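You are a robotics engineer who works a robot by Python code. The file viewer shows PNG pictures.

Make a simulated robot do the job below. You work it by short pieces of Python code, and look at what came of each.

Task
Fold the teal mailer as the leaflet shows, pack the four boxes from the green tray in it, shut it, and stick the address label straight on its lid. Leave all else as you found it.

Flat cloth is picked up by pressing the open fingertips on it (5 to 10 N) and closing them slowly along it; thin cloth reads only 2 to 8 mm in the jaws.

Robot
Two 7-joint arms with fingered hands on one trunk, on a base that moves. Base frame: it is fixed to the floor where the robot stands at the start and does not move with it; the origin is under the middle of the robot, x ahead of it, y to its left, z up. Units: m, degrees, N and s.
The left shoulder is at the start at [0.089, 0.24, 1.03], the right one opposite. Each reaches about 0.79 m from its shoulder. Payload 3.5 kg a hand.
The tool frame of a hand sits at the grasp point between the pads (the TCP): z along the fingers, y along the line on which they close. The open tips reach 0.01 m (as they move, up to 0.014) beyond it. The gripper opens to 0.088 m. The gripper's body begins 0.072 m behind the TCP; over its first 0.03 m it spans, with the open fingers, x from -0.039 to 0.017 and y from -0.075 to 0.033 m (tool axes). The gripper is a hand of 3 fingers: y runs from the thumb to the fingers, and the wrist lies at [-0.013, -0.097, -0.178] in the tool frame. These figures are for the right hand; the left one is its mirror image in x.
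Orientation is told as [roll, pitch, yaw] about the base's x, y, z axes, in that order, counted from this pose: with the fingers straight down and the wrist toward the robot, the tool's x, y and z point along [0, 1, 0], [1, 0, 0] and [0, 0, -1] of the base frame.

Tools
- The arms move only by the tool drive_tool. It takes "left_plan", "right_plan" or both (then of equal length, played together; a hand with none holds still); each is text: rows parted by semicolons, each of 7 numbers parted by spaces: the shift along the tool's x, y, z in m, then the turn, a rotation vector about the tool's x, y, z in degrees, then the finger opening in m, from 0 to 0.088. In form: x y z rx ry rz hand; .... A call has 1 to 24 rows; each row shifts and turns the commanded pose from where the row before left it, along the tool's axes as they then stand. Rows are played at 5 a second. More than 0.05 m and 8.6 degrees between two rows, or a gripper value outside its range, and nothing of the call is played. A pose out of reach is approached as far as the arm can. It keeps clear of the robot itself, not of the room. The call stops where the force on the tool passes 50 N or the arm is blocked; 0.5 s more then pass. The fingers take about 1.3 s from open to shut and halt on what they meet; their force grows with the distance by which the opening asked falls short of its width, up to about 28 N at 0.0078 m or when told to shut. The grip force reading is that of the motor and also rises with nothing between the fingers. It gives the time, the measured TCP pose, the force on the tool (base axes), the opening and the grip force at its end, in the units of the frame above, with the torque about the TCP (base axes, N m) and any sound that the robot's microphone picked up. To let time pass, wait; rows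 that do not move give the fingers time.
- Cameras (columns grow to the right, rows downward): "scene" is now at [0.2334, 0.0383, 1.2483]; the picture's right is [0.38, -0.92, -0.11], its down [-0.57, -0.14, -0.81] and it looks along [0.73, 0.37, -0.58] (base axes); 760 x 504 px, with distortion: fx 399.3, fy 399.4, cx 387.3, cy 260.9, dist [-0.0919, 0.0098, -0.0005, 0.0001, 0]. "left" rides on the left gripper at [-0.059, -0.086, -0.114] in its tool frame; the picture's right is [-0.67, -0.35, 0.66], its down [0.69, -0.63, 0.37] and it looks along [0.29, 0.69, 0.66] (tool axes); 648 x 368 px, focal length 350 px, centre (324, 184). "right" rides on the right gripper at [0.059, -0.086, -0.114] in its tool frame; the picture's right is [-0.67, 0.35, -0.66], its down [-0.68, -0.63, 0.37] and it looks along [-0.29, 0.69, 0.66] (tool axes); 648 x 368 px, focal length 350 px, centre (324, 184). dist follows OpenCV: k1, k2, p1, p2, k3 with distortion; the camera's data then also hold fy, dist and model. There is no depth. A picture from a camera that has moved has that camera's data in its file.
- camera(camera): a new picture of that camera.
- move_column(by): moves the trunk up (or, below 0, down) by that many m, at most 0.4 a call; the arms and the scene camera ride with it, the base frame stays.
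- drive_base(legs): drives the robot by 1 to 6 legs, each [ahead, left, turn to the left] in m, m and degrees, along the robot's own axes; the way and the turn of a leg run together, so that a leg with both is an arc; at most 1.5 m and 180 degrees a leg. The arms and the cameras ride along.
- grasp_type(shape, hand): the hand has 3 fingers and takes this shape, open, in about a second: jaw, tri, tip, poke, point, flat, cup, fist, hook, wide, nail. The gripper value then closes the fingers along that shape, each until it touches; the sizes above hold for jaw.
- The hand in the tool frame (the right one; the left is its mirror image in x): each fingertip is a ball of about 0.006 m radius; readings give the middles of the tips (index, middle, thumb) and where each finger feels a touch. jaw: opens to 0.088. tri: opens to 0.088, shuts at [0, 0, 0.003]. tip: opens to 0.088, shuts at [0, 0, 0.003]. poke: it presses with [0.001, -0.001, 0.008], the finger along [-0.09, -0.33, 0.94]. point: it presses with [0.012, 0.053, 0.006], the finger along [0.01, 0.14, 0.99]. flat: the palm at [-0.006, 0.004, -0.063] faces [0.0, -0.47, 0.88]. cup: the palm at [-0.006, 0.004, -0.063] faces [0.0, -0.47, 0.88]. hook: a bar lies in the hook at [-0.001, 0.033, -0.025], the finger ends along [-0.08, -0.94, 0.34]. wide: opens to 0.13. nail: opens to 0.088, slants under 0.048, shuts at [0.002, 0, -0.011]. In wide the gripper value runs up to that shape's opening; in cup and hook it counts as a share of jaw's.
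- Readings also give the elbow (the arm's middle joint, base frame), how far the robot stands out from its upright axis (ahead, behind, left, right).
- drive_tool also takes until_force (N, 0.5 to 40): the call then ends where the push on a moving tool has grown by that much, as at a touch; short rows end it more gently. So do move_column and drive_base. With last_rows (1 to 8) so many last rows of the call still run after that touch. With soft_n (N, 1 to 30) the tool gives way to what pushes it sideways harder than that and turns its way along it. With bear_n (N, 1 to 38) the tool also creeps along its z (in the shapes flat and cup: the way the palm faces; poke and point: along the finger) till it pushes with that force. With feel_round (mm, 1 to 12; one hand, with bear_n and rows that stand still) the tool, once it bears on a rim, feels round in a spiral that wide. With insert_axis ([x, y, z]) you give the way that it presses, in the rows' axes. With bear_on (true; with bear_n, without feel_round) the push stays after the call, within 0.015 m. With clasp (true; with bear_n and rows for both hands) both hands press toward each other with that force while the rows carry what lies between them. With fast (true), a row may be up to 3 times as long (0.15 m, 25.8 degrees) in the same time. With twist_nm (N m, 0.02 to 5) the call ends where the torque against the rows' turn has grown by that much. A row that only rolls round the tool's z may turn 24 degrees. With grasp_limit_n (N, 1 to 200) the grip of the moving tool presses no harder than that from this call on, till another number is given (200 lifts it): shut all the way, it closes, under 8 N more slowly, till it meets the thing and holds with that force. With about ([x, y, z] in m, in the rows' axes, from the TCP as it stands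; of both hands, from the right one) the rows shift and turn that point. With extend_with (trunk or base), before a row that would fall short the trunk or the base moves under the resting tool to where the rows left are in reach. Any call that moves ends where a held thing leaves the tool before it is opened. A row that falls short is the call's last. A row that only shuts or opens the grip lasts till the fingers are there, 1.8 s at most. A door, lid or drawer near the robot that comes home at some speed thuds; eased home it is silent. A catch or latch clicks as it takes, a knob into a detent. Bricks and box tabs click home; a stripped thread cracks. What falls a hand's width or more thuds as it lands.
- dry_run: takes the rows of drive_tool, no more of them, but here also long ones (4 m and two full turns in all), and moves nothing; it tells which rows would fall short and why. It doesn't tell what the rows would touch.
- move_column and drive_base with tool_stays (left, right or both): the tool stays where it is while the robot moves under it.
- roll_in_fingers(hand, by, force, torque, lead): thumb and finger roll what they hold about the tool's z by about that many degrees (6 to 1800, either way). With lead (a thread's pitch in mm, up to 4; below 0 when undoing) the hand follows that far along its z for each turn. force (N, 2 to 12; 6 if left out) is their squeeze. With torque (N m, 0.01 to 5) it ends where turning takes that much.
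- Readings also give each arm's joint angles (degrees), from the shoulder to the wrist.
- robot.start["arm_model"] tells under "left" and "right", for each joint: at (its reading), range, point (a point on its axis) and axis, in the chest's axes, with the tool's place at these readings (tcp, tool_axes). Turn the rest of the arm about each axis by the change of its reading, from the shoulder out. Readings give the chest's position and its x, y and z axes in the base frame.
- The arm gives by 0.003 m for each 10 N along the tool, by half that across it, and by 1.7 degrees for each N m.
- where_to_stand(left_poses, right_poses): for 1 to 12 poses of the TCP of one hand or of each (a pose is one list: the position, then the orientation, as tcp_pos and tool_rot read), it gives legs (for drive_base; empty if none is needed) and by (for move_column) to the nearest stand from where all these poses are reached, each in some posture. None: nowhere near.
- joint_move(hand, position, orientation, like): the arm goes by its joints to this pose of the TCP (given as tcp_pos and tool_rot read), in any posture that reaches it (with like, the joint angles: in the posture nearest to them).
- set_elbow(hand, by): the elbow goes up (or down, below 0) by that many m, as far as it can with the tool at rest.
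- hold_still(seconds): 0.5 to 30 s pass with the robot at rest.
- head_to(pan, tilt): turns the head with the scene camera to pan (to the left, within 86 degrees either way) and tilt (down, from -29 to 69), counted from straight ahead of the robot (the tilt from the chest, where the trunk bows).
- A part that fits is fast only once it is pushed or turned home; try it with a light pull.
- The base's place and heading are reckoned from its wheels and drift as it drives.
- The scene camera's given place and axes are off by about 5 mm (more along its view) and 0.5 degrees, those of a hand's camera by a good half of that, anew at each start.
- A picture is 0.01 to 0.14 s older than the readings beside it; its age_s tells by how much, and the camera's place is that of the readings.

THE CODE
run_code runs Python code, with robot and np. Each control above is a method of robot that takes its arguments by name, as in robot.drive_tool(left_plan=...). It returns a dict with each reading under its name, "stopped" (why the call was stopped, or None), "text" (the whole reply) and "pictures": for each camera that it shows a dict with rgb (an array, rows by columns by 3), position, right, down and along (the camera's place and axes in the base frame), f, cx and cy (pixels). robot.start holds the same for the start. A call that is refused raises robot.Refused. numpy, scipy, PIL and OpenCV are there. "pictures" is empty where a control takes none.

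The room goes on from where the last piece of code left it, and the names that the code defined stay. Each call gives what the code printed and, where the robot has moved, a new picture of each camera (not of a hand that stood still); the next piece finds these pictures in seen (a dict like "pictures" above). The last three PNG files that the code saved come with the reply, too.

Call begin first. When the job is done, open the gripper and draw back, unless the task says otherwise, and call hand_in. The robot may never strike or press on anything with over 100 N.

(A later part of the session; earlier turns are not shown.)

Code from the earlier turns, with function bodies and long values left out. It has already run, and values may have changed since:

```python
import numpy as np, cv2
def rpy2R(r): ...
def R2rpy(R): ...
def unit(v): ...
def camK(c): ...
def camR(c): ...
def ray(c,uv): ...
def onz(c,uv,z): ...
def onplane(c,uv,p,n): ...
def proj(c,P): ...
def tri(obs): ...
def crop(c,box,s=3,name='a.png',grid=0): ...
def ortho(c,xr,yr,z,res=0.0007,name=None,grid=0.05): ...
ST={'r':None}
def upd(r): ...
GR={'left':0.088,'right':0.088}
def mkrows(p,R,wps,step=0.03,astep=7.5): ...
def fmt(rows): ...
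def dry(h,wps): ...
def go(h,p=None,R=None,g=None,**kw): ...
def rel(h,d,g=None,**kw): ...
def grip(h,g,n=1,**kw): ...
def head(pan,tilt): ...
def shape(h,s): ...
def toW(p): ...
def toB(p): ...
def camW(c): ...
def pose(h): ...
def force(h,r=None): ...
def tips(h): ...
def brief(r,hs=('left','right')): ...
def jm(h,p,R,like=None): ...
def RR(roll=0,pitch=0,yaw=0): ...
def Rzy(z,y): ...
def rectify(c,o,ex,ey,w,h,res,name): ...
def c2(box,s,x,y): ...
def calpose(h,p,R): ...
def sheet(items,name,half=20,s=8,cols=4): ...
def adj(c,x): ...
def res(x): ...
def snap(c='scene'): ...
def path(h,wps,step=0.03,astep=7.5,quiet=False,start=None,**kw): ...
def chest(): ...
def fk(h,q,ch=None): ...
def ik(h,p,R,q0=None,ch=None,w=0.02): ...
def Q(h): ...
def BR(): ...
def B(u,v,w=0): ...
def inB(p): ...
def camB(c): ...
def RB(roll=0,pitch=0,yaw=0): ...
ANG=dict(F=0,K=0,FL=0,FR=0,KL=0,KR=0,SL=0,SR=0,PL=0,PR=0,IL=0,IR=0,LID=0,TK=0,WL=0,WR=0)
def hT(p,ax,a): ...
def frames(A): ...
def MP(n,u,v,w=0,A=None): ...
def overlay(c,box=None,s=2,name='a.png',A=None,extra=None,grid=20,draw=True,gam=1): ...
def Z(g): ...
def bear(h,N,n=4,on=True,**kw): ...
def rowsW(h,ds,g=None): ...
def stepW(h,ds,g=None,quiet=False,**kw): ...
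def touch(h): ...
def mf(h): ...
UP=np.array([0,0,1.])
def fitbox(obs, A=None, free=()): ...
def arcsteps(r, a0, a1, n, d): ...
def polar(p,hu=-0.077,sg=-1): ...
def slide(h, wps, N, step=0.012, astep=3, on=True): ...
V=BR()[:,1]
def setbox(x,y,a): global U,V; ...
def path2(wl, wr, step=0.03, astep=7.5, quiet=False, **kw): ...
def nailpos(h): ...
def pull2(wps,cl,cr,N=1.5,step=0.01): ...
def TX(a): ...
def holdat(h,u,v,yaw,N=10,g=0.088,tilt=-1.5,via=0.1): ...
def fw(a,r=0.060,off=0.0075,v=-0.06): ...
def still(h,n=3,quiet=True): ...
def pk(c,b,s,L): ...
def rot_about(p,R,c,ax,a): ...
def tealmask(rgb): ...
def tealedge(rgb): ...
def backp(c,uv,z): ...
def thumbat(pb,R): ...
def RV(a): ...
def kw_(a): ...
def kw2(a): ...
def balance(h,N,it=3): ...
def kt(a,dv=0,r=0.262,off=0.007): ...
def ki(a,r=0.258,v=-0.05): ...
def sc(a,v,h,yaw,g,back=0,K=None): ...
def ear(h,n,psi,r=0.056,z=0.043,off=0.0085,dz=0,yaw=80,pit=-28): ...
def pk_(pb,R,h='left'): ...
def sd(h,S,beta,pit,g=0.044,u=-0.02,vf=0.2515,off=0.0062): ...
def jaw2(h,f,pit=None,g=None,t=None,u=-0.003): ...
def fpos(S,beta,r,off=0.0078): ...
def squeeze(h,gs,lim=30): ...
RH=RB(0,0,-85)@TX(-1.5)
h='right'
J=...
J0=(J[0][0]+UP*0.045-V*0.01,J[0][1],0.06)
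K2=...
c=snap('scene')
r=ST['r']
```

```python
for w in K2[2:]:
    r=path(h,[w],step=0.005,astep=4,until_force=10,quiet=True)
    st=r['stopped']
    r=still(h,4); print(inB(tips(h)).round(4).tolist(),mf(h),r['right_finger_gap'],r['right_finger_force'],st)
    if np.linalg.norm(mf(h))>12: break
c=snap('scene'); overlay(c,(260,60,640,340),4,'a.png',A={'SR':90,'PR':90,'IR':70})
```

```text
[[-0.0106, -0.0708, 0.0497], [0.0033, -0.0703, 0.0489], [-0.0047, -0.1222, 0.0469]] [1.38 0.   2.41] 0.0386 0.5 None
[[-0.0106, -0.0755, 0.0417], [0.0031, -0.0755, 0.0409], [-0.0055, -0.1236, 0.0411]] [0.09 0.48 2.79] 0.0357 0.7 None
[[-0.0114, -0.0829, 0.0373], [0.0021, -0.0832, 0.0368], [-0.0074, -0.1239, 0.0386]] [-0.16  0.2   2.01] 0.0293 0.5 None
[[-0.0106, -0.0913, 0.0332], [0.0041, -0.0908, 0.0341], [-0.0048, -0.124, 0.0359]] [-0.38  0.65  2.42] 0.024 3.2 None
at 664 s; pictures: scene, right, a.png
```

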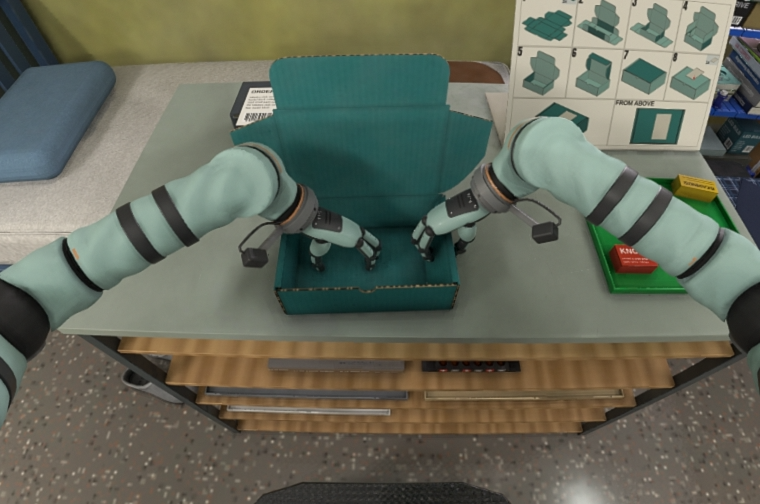

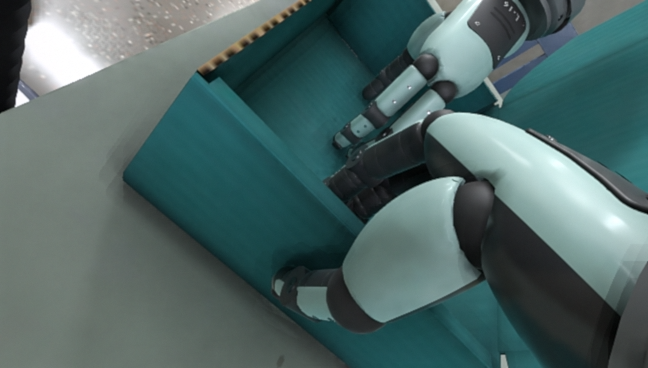

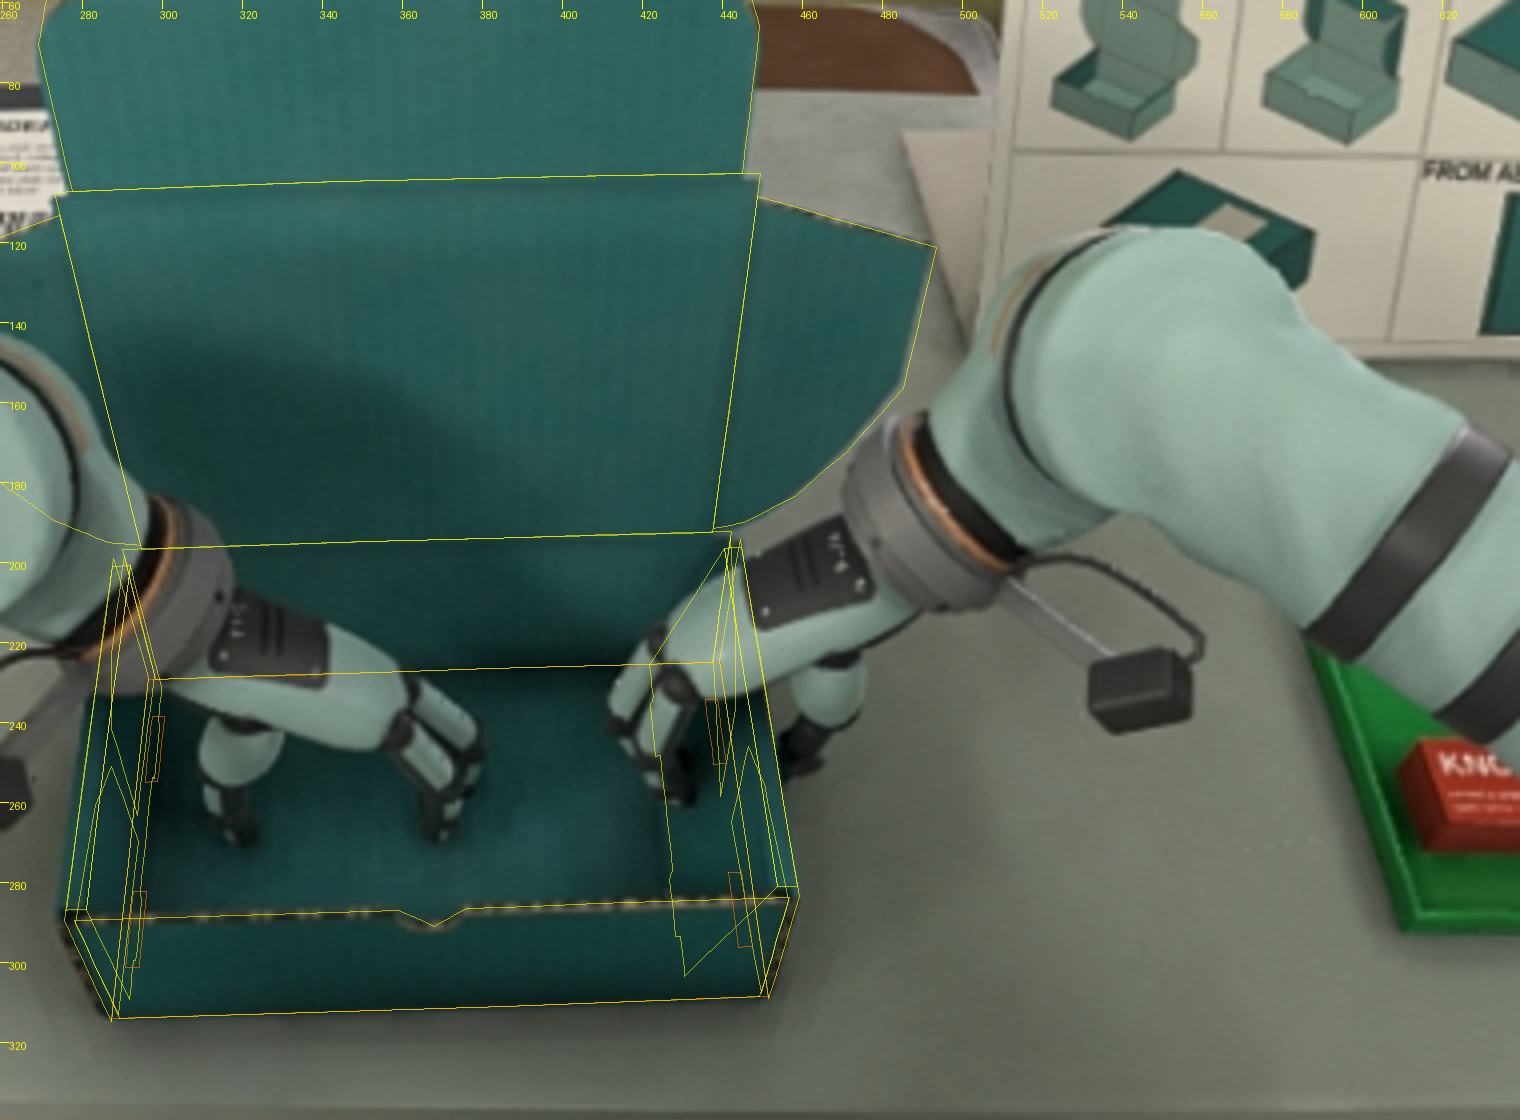

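```python
r=path(h,[(B(-0.003,-0.1065,0.030),RB(0,0,90),0.028),(B(-0.003,-0.1060,0.023),RB(0,0,90),0.029)],step=0.004,until_force=8)
still(h,4); print(inB(tips(h)).round(4).tolist(),mf(h))
if np.linalg.norm(mf(h))<8:
    r=squeeze(h,[0.023,0.019,0.015,0.011,0.007])
c=snap('scene'); overlay(c,(260,60,640,340),4,'a.png',A={'SR':90,'PR':90,'IR':90})
```

```text
t=664.8 stop=None
 R p=[ 0.4933 -0.0164  0.8442] rot=[ 0.   0.  92.5] F=[1.5 0.8 1.2] T=[ 0.03 -0.03 -0.03] gap=0.0301 gf=0.0
  left_still pressing with: 14
  left_touch: [[-0.0079, 0.0397, 0.0089], [0.0072, 0.0365, 0.0094], [-0.0026, -0.041, 0.0092]]
  right_touch: [[0.0054, 0.0149, 0.0053], [-0.0091, 0.016, 0.0051], [-0.0005, -0.0142, 0.0025]]
  right joints allow a turn about the tool's z of: [150.0, -210.0]
[[-0.0073, -0.0851, 0.0206], [0.0061, -0.0848, 0.0211], [-0.0024, -0.1239, 0.0216]] [0.64 0.61 1.12]
g 0.023 gap 0.0237 gf 8.2 F [-0.28 -1.57  1.43] tips v [0.0879 0.0881 0.1236] z [0.02  0.02  0.021] {} None
g 0.019 gap 0.022 gf 11.1 F [0.17 0.83 2.1 ] tips v [0.0889 0.0891 0.123 ] z [0.02  0.02  0.021] {} None
g 0.015 gap 0.0183 gf 12.4 F [ 0.63 -0.85  1.38] tips v [0.0963 0.0954 0.1241] z [0.019 0.02  0.021] {} None
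g 0.011 gap 0.0139 gf 10.2 F [ 0.53 -4.69  0.19] tips v [0.1004 0.0997 0.1211] z [0.02  0.021 0.021] {'heard': 'click, click'} None
g 0.007 gap 0.01 gf 13.2 F [ 1.47 -2.22  0.94] tips v [0.1029 0.102  0.1194] z [0.02  0.021 0.023] {} None
at 674 s; pictures: scene, right, a.png
```

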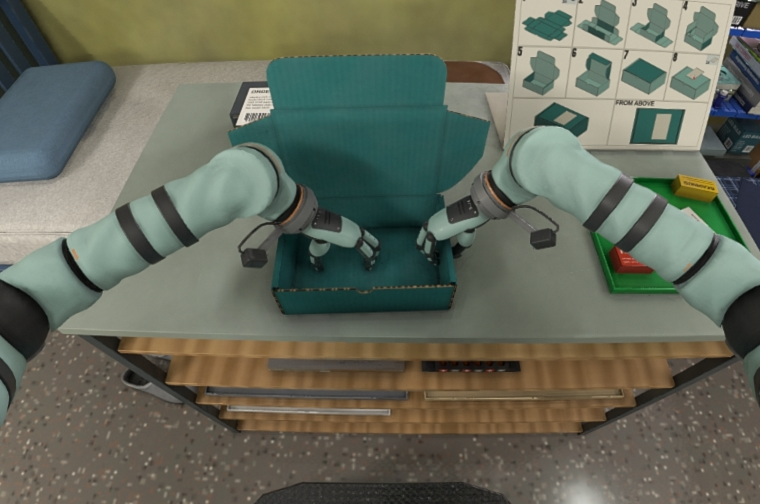

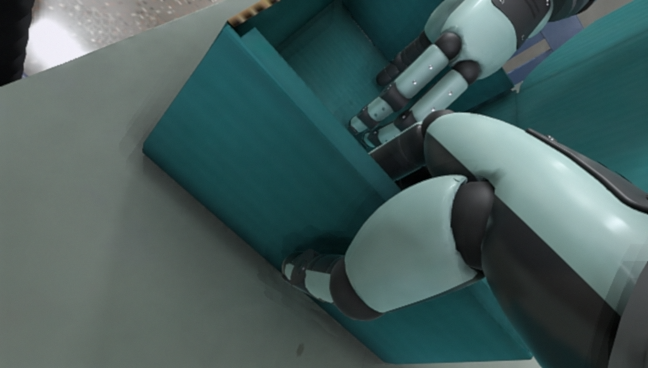

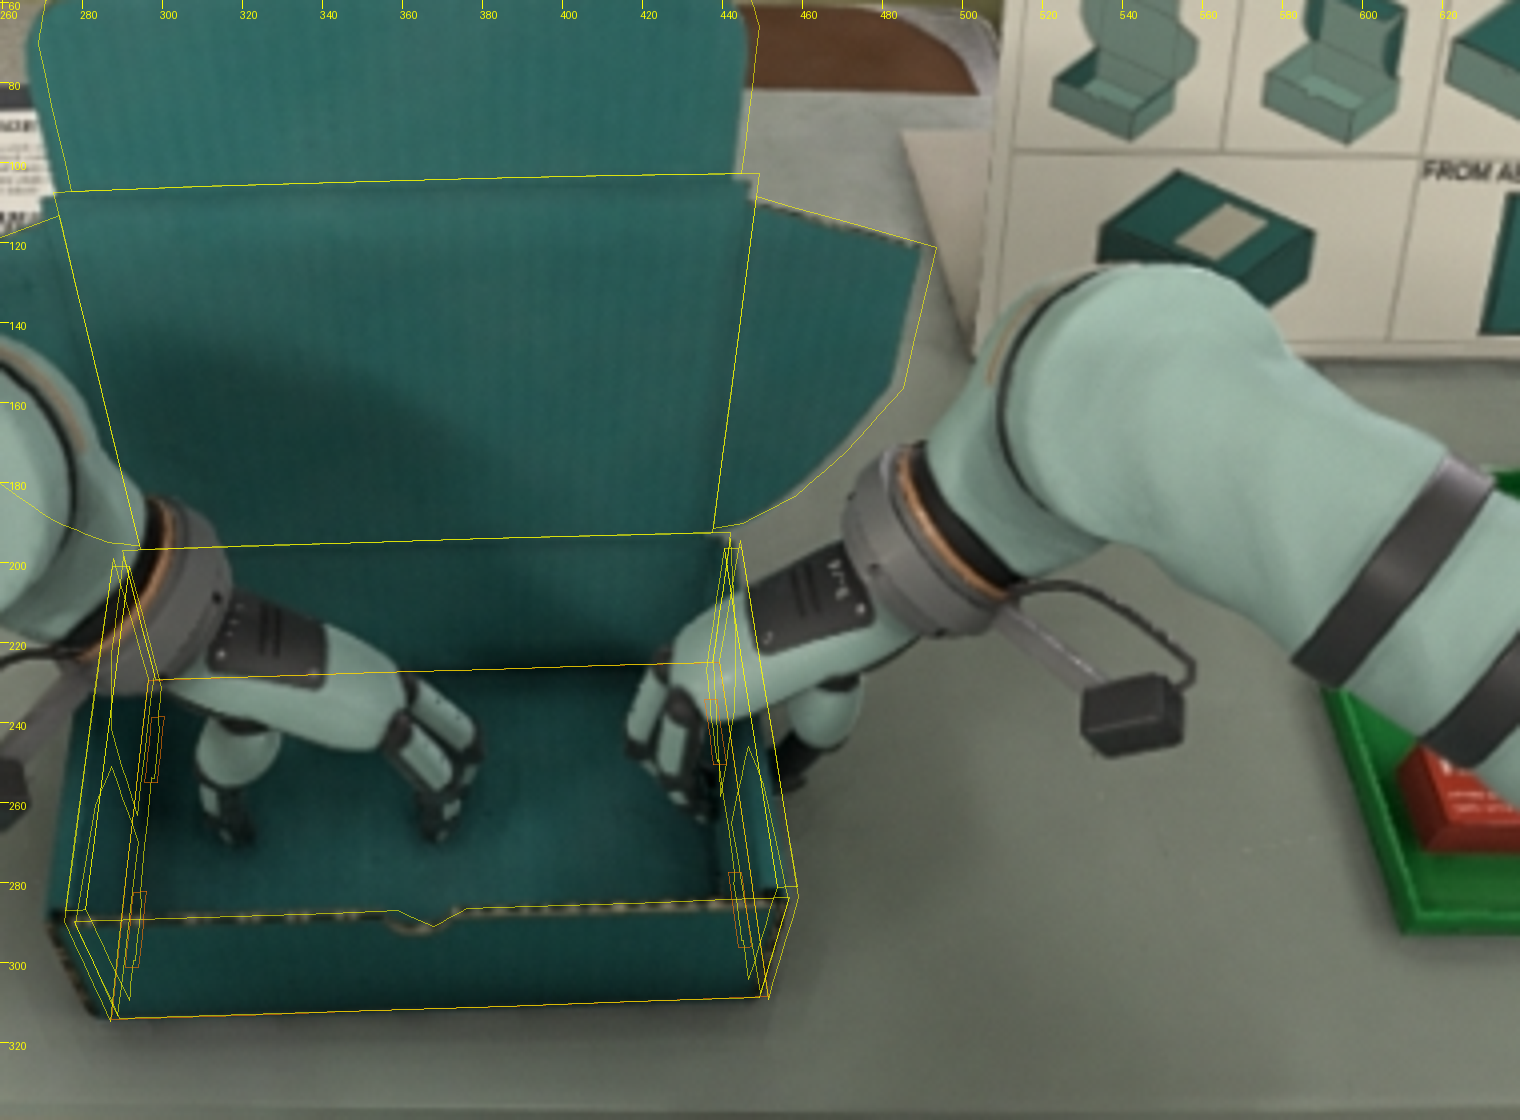

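```python
r=stepW('right',[V*0.003,V*0.001],g=0.03)
r=stepW('right',[UP*0.02]*5)
r=stepW('left',[UP*0.01]+[UP*0.025]*4)
r=path('left',[(B(-0.03,0.2,0.15),RH,0.062)],quiet=True)
c=snap('scene'); overlay(c,(220,30,640,340),4,'a.png',A={'SR':90,'PR':90,'IR':90})
ANG.update(SR=90,PR=90,IR=90)
```

```text
t=674.5 stop=None
 R p=[ 0.4944 -0.0186  0.8423] rot=[ 0.2  0.5 92.5] F=[ 0.7 -0.4  0.9] T=[ 0.02 -0.02 -0.01] gap=0.0213 gf=0.1
  left_still pressing with: 14
  left_touch: [[-0.0074, 0.0382, 0.0095], [0.0078, 0.0344, 0.0086], [-0.0029, -0.0415, 0.009]]
  right joints allow a turn about the tool's z of: [150.0, -210.0]
  heard: click, click
t=676.0 stop=None
 R p=[ 0.4946 -0.0193  0.9424] rot=[ 0.2  0.5 92.5] F=[-0.5 -0.8  0.2] T=[ 0.02  0.02 -0.02] gap=0.032 gf=0.0
  left_still pressing with: 14
  left_touch: [[-0.008, 0.0383, 0.009], [0.0087, 0.0352, 0.0092], [-0.0029, -0.0419, 0.0094]]
  right joints allow a turn about the tool's z of: [130.0, -60.0]
t=678.1 stop=None
 L p=[0.4876 0.1255 0.9364] rot=[  0.    0.2 -84.5] F=[-0.1 -0.4  0.3] T=[-0.   -0.01  0.  ] gap=0.0604 gf=0.1
  left joints allow a turn about the tool's z of: [80.0, -120.0]
at 680 s; pictures: scene, right, left, a.png
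```

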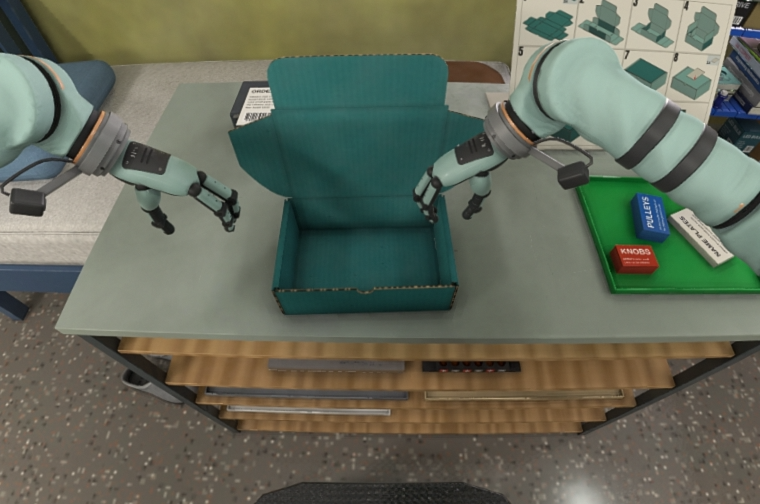

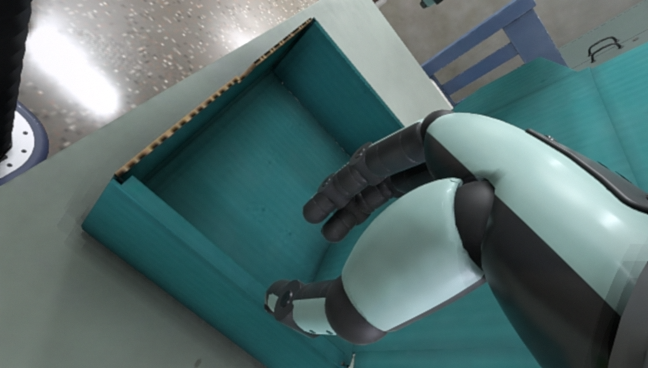

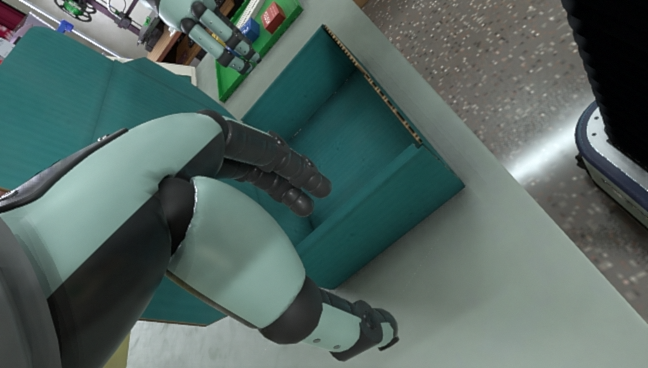

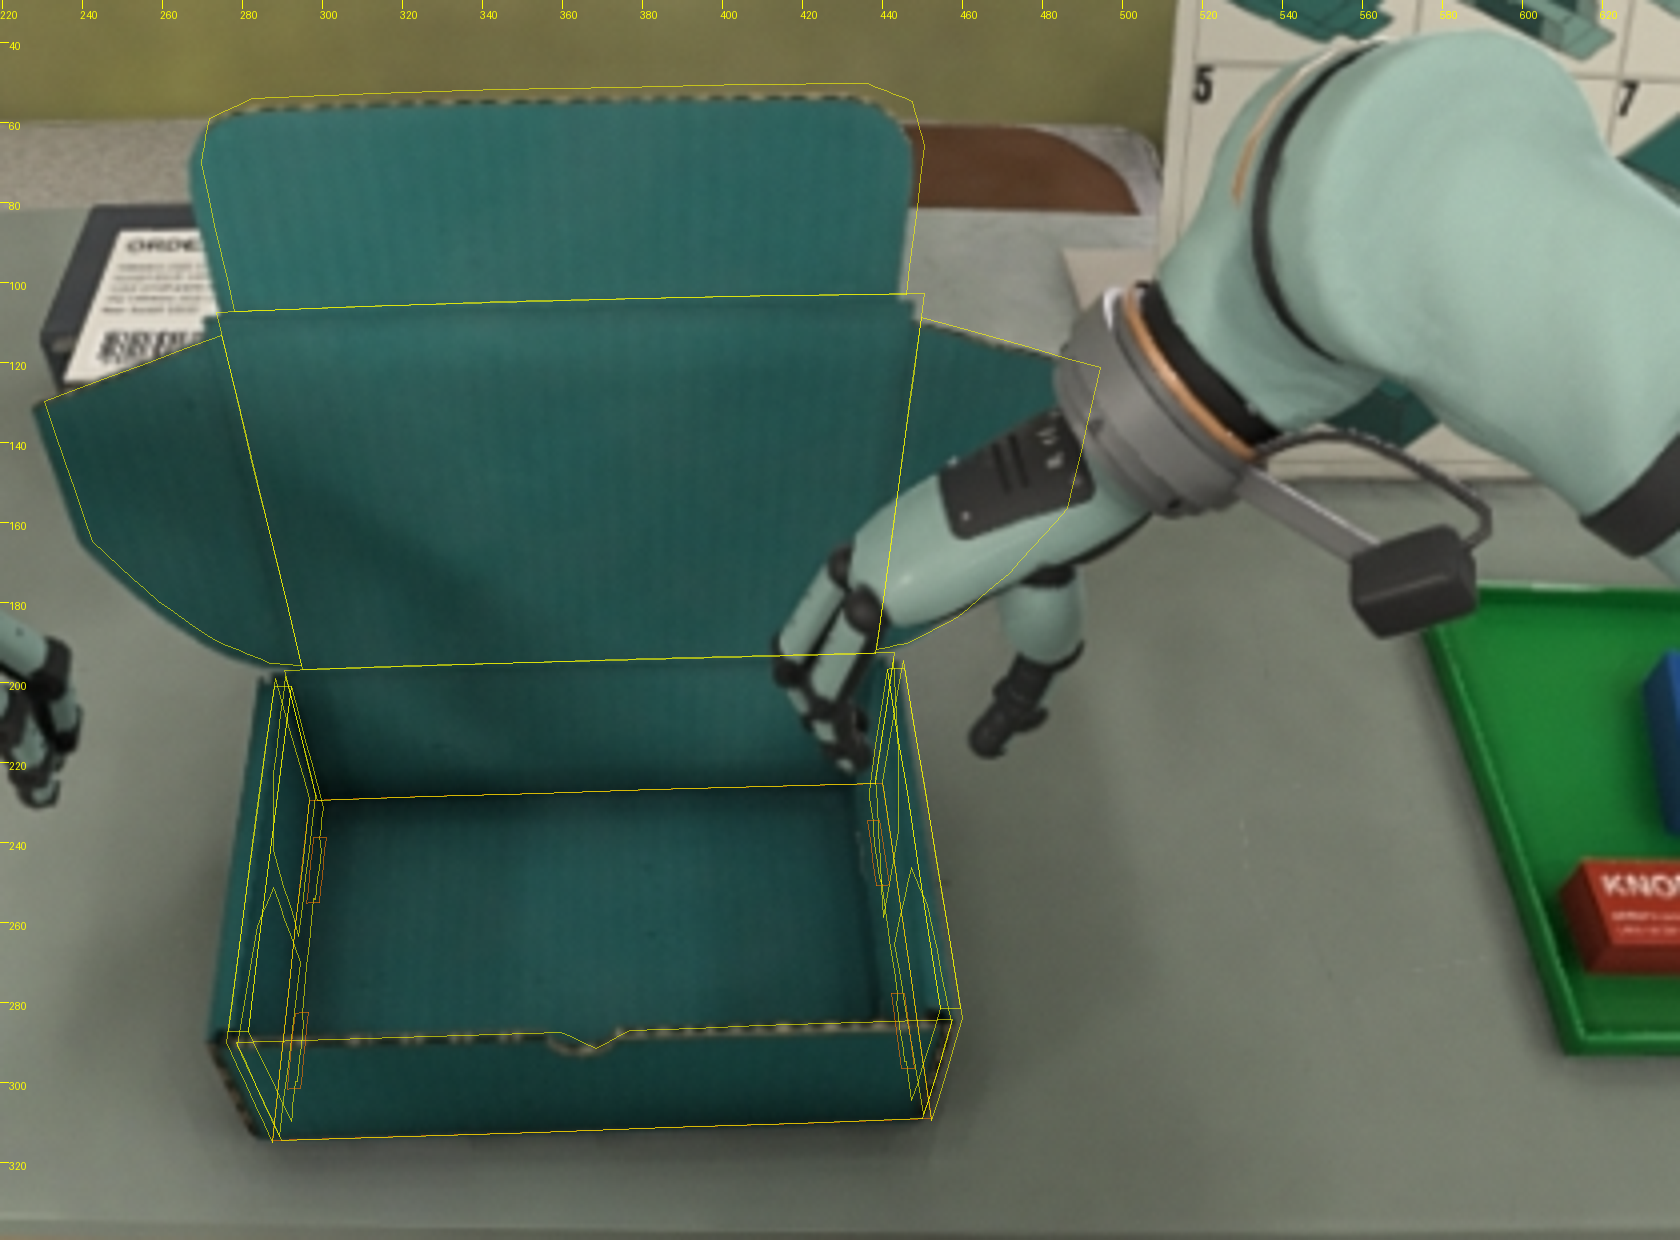

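```python
r=path('right',[(B(-0.03,-0.21,0.15),RB(0,0,85),0.062)],quiet=True)
r=path('left',[(B(0.01,0.03,0.12),RB(0,-10,-100),0.03),(B(0.015,-0.02,0.07),RB(0,-10,-100),0.0)],quiet=True)
cl=snap('left')
r=path('left',[(B(0.01,0.03,0.12),RB(0,-10,-100),0.03),(B(-0.03,0.21,0.15),RH,0.062)],quiet=True)
c=snap('scene')
setbox(0.4905,0.092,2.5)
overlay(cl,(0,0,648,368),2,'a.png',draw=False,gam=0.6)
overlay(c,(220,30,520,340),4,'b.png',draw=False,gam=0.7)
```

```text
at 687 s; pictures: scene, right, left, a.png, b.png
```

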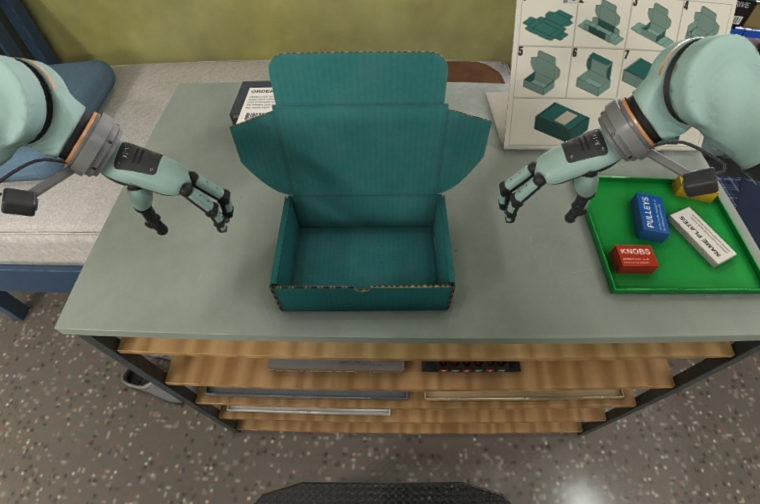

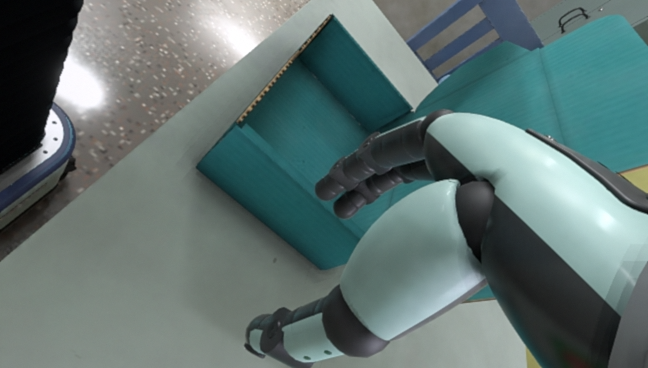

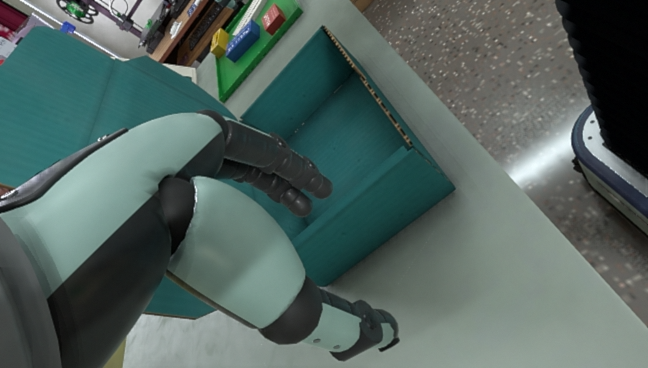

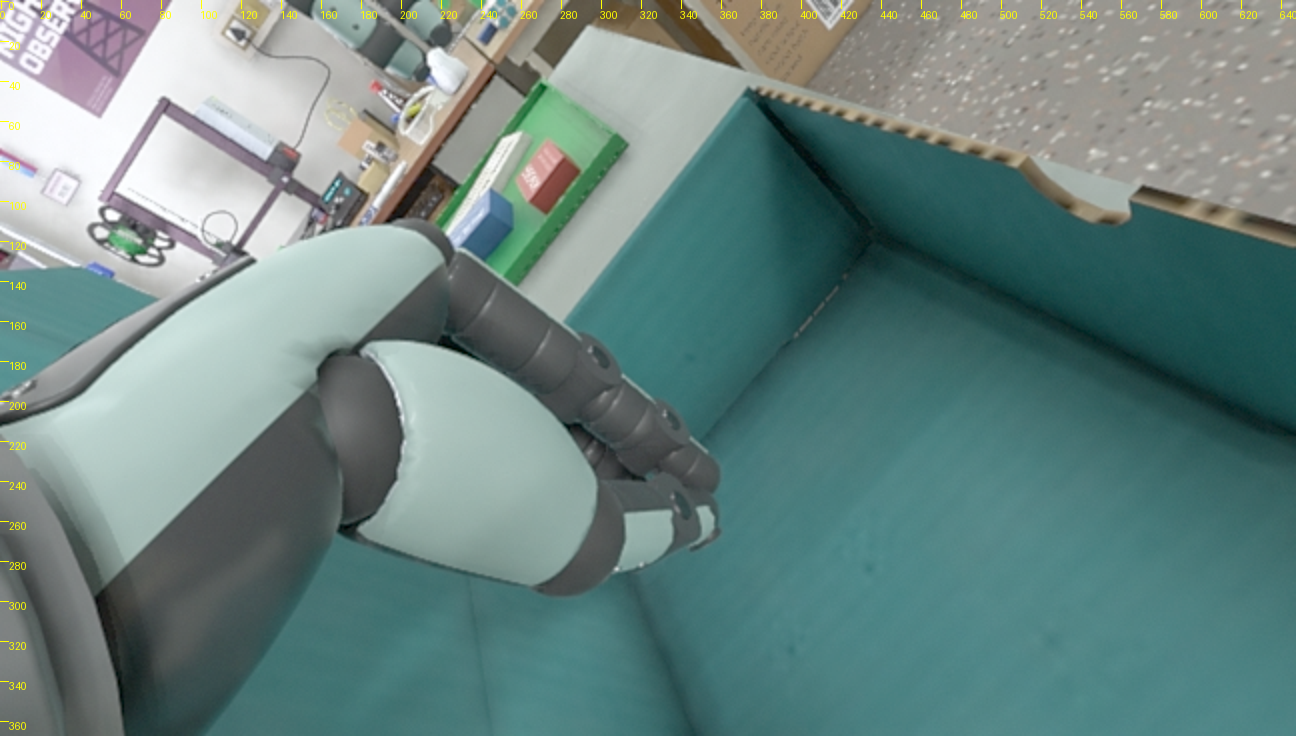

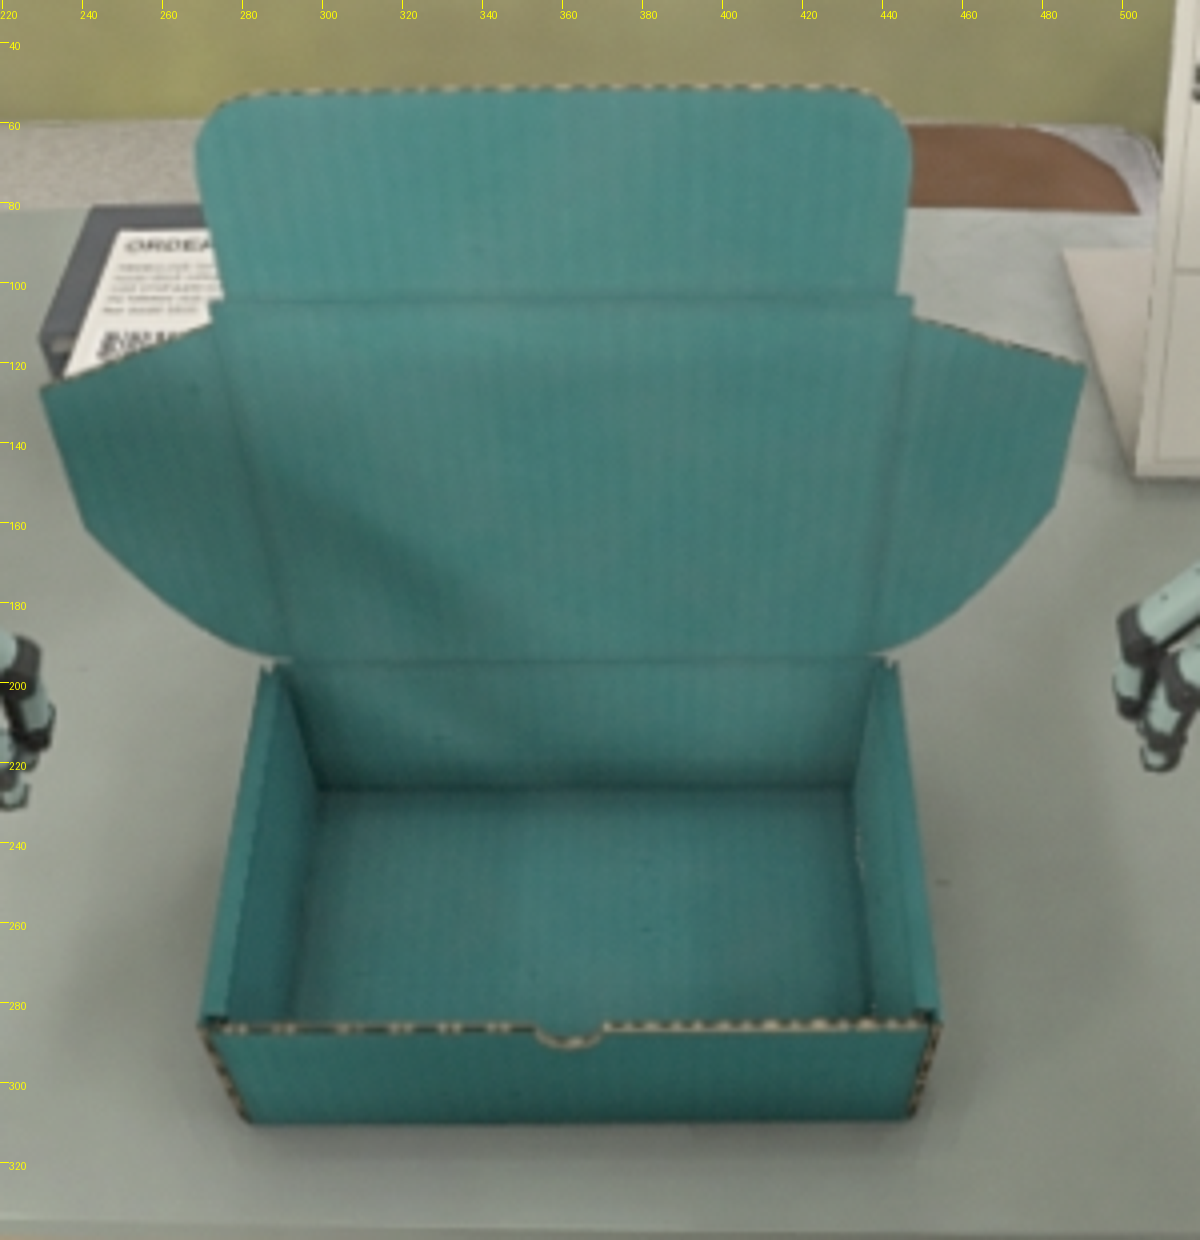

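```python
fitbox(pk(c,(220,30),4,[('B',-0.077,0.1175,247,1123),('B',-0.077,-0.1175,917,1118),('LID',0.299,0.1075,209,301),('LID',0.299,-0.1075,914,295),('WR',0.27,-0.169,1085,366),('WL',0.27,0.169,40,388),('SL',-0.078,0.189,200,1026),('SR',-0.078,-0.189,941,1022)]),free=('K',))
r=path('right',[(np.array([0.36,-0.22,1.0]),RB(0,0,60),0.062)],quiet=True)
r=path('left',[(np.array([0.40,0.40,1.0]),RB(0,0,-70),0.062)],quiet=True)
head(-40,42)
T1=snap('scene'); crop(T1,(250,100,610,380),4,'a.png',grid=20)
```

```text
box {'c': array([0.4942, 0.094 ]), 'a': np.float64(1.0438180056042707)} {'K': 85.9} res [ 1.5  0.7 -1.9  0.3 -0.3 -0.2 -0.5 -0.7  1.3  0.8 -0.4 -0.3  1.1  0.3 -0.8 -0.6]
at 692 s; pictures: scene, right, left, a.png
```

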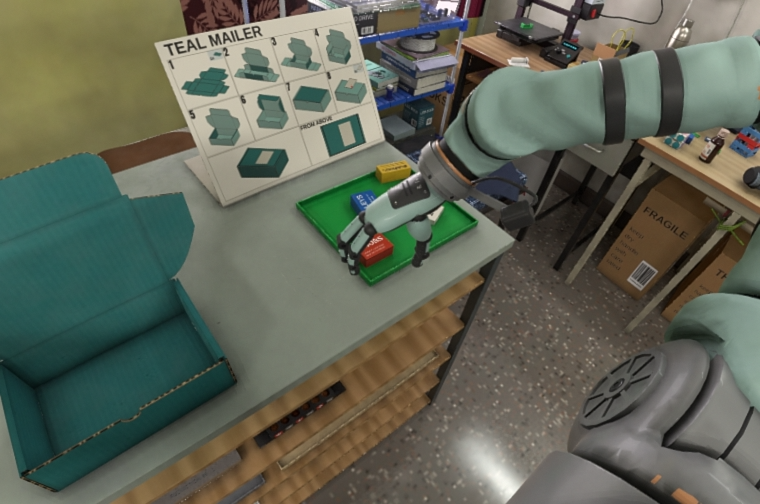

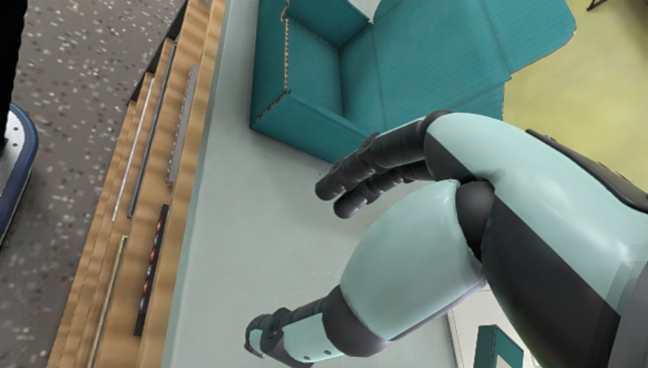

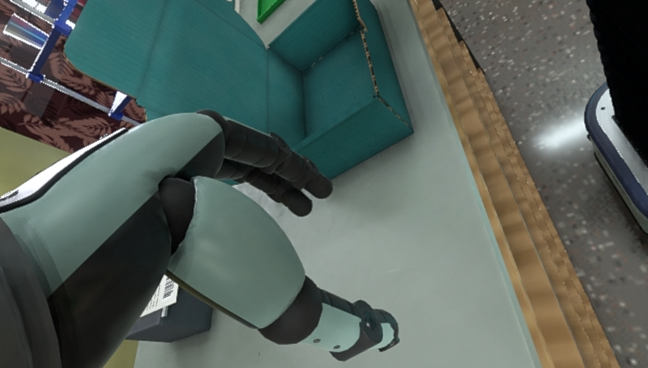

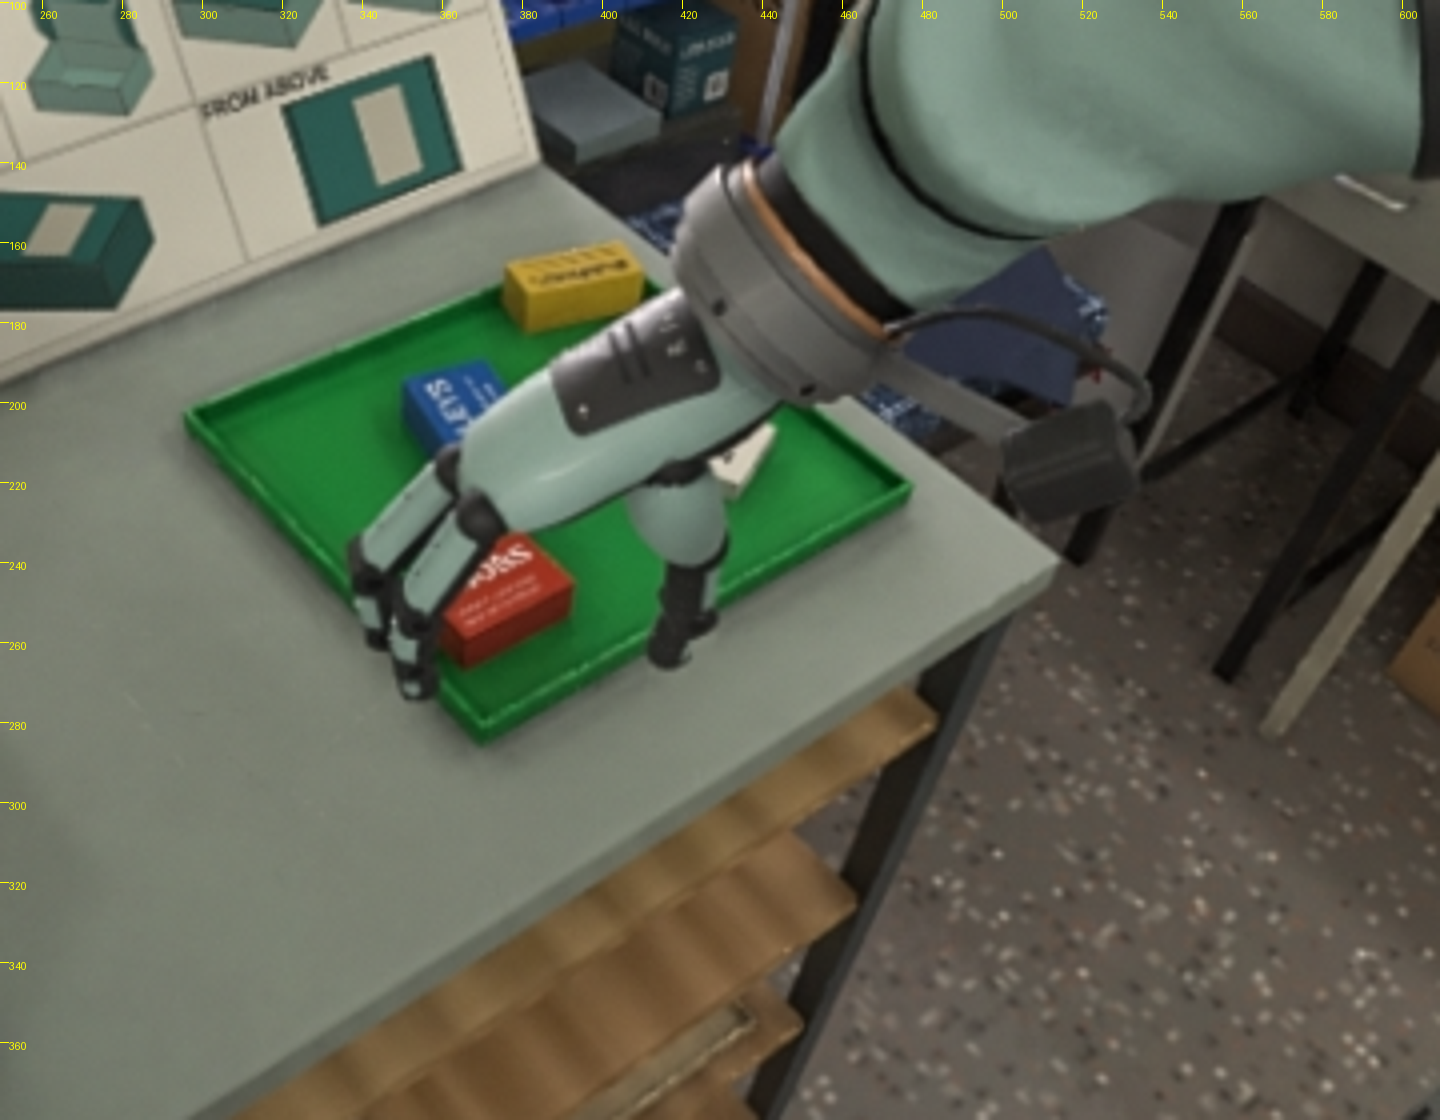

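```python
w=[(np.array([0.33,-0.40,0.96]),RB(0,0,20),0.062)]
print(dry('right',w)); r=path('right',w); print(Q('right'))
T1=snap('scene'); crop(T1,(280,140,500,300),6,'a.png',grid=20)
r=upd(robot.drive_base(legs=[[0.0,-0.22,0]])); print(r['stopped'],r['robot x, y, heading'],chest()[0])
head(-25,42)
T2=snap('scene'); crop(T2,(280,140,560,340),5,'b.png',grid=20)
```

```text
every row is in reach
right fingertips at the last pose, as now bent (base frame): [[0.57, -0.341, 0.955], [0.58, -0.351, 0.955], [0.519, -0.394, 0.956]]
t=694.3 stop=None
 R p=[ 0.3325 -0.4024  0.9588] rot=[ 0.1  0.  21.1] F=[-0.1  0.5 -0.2] T=[ 0.    0.01 -0.01] gap=0.0589 gf=0.0
  right joints allow a turn about the tool's z of: [30.0, -70.0]
[ 58.9 132.8 -84.4 124.6 146.1 -25.4 -40.2]
None [0.1532, -0.2666, 21.6] [ 0.018  -0.1608  1.1492]
at 698 s; pictures: scene, right, left, a.png, b.png
```

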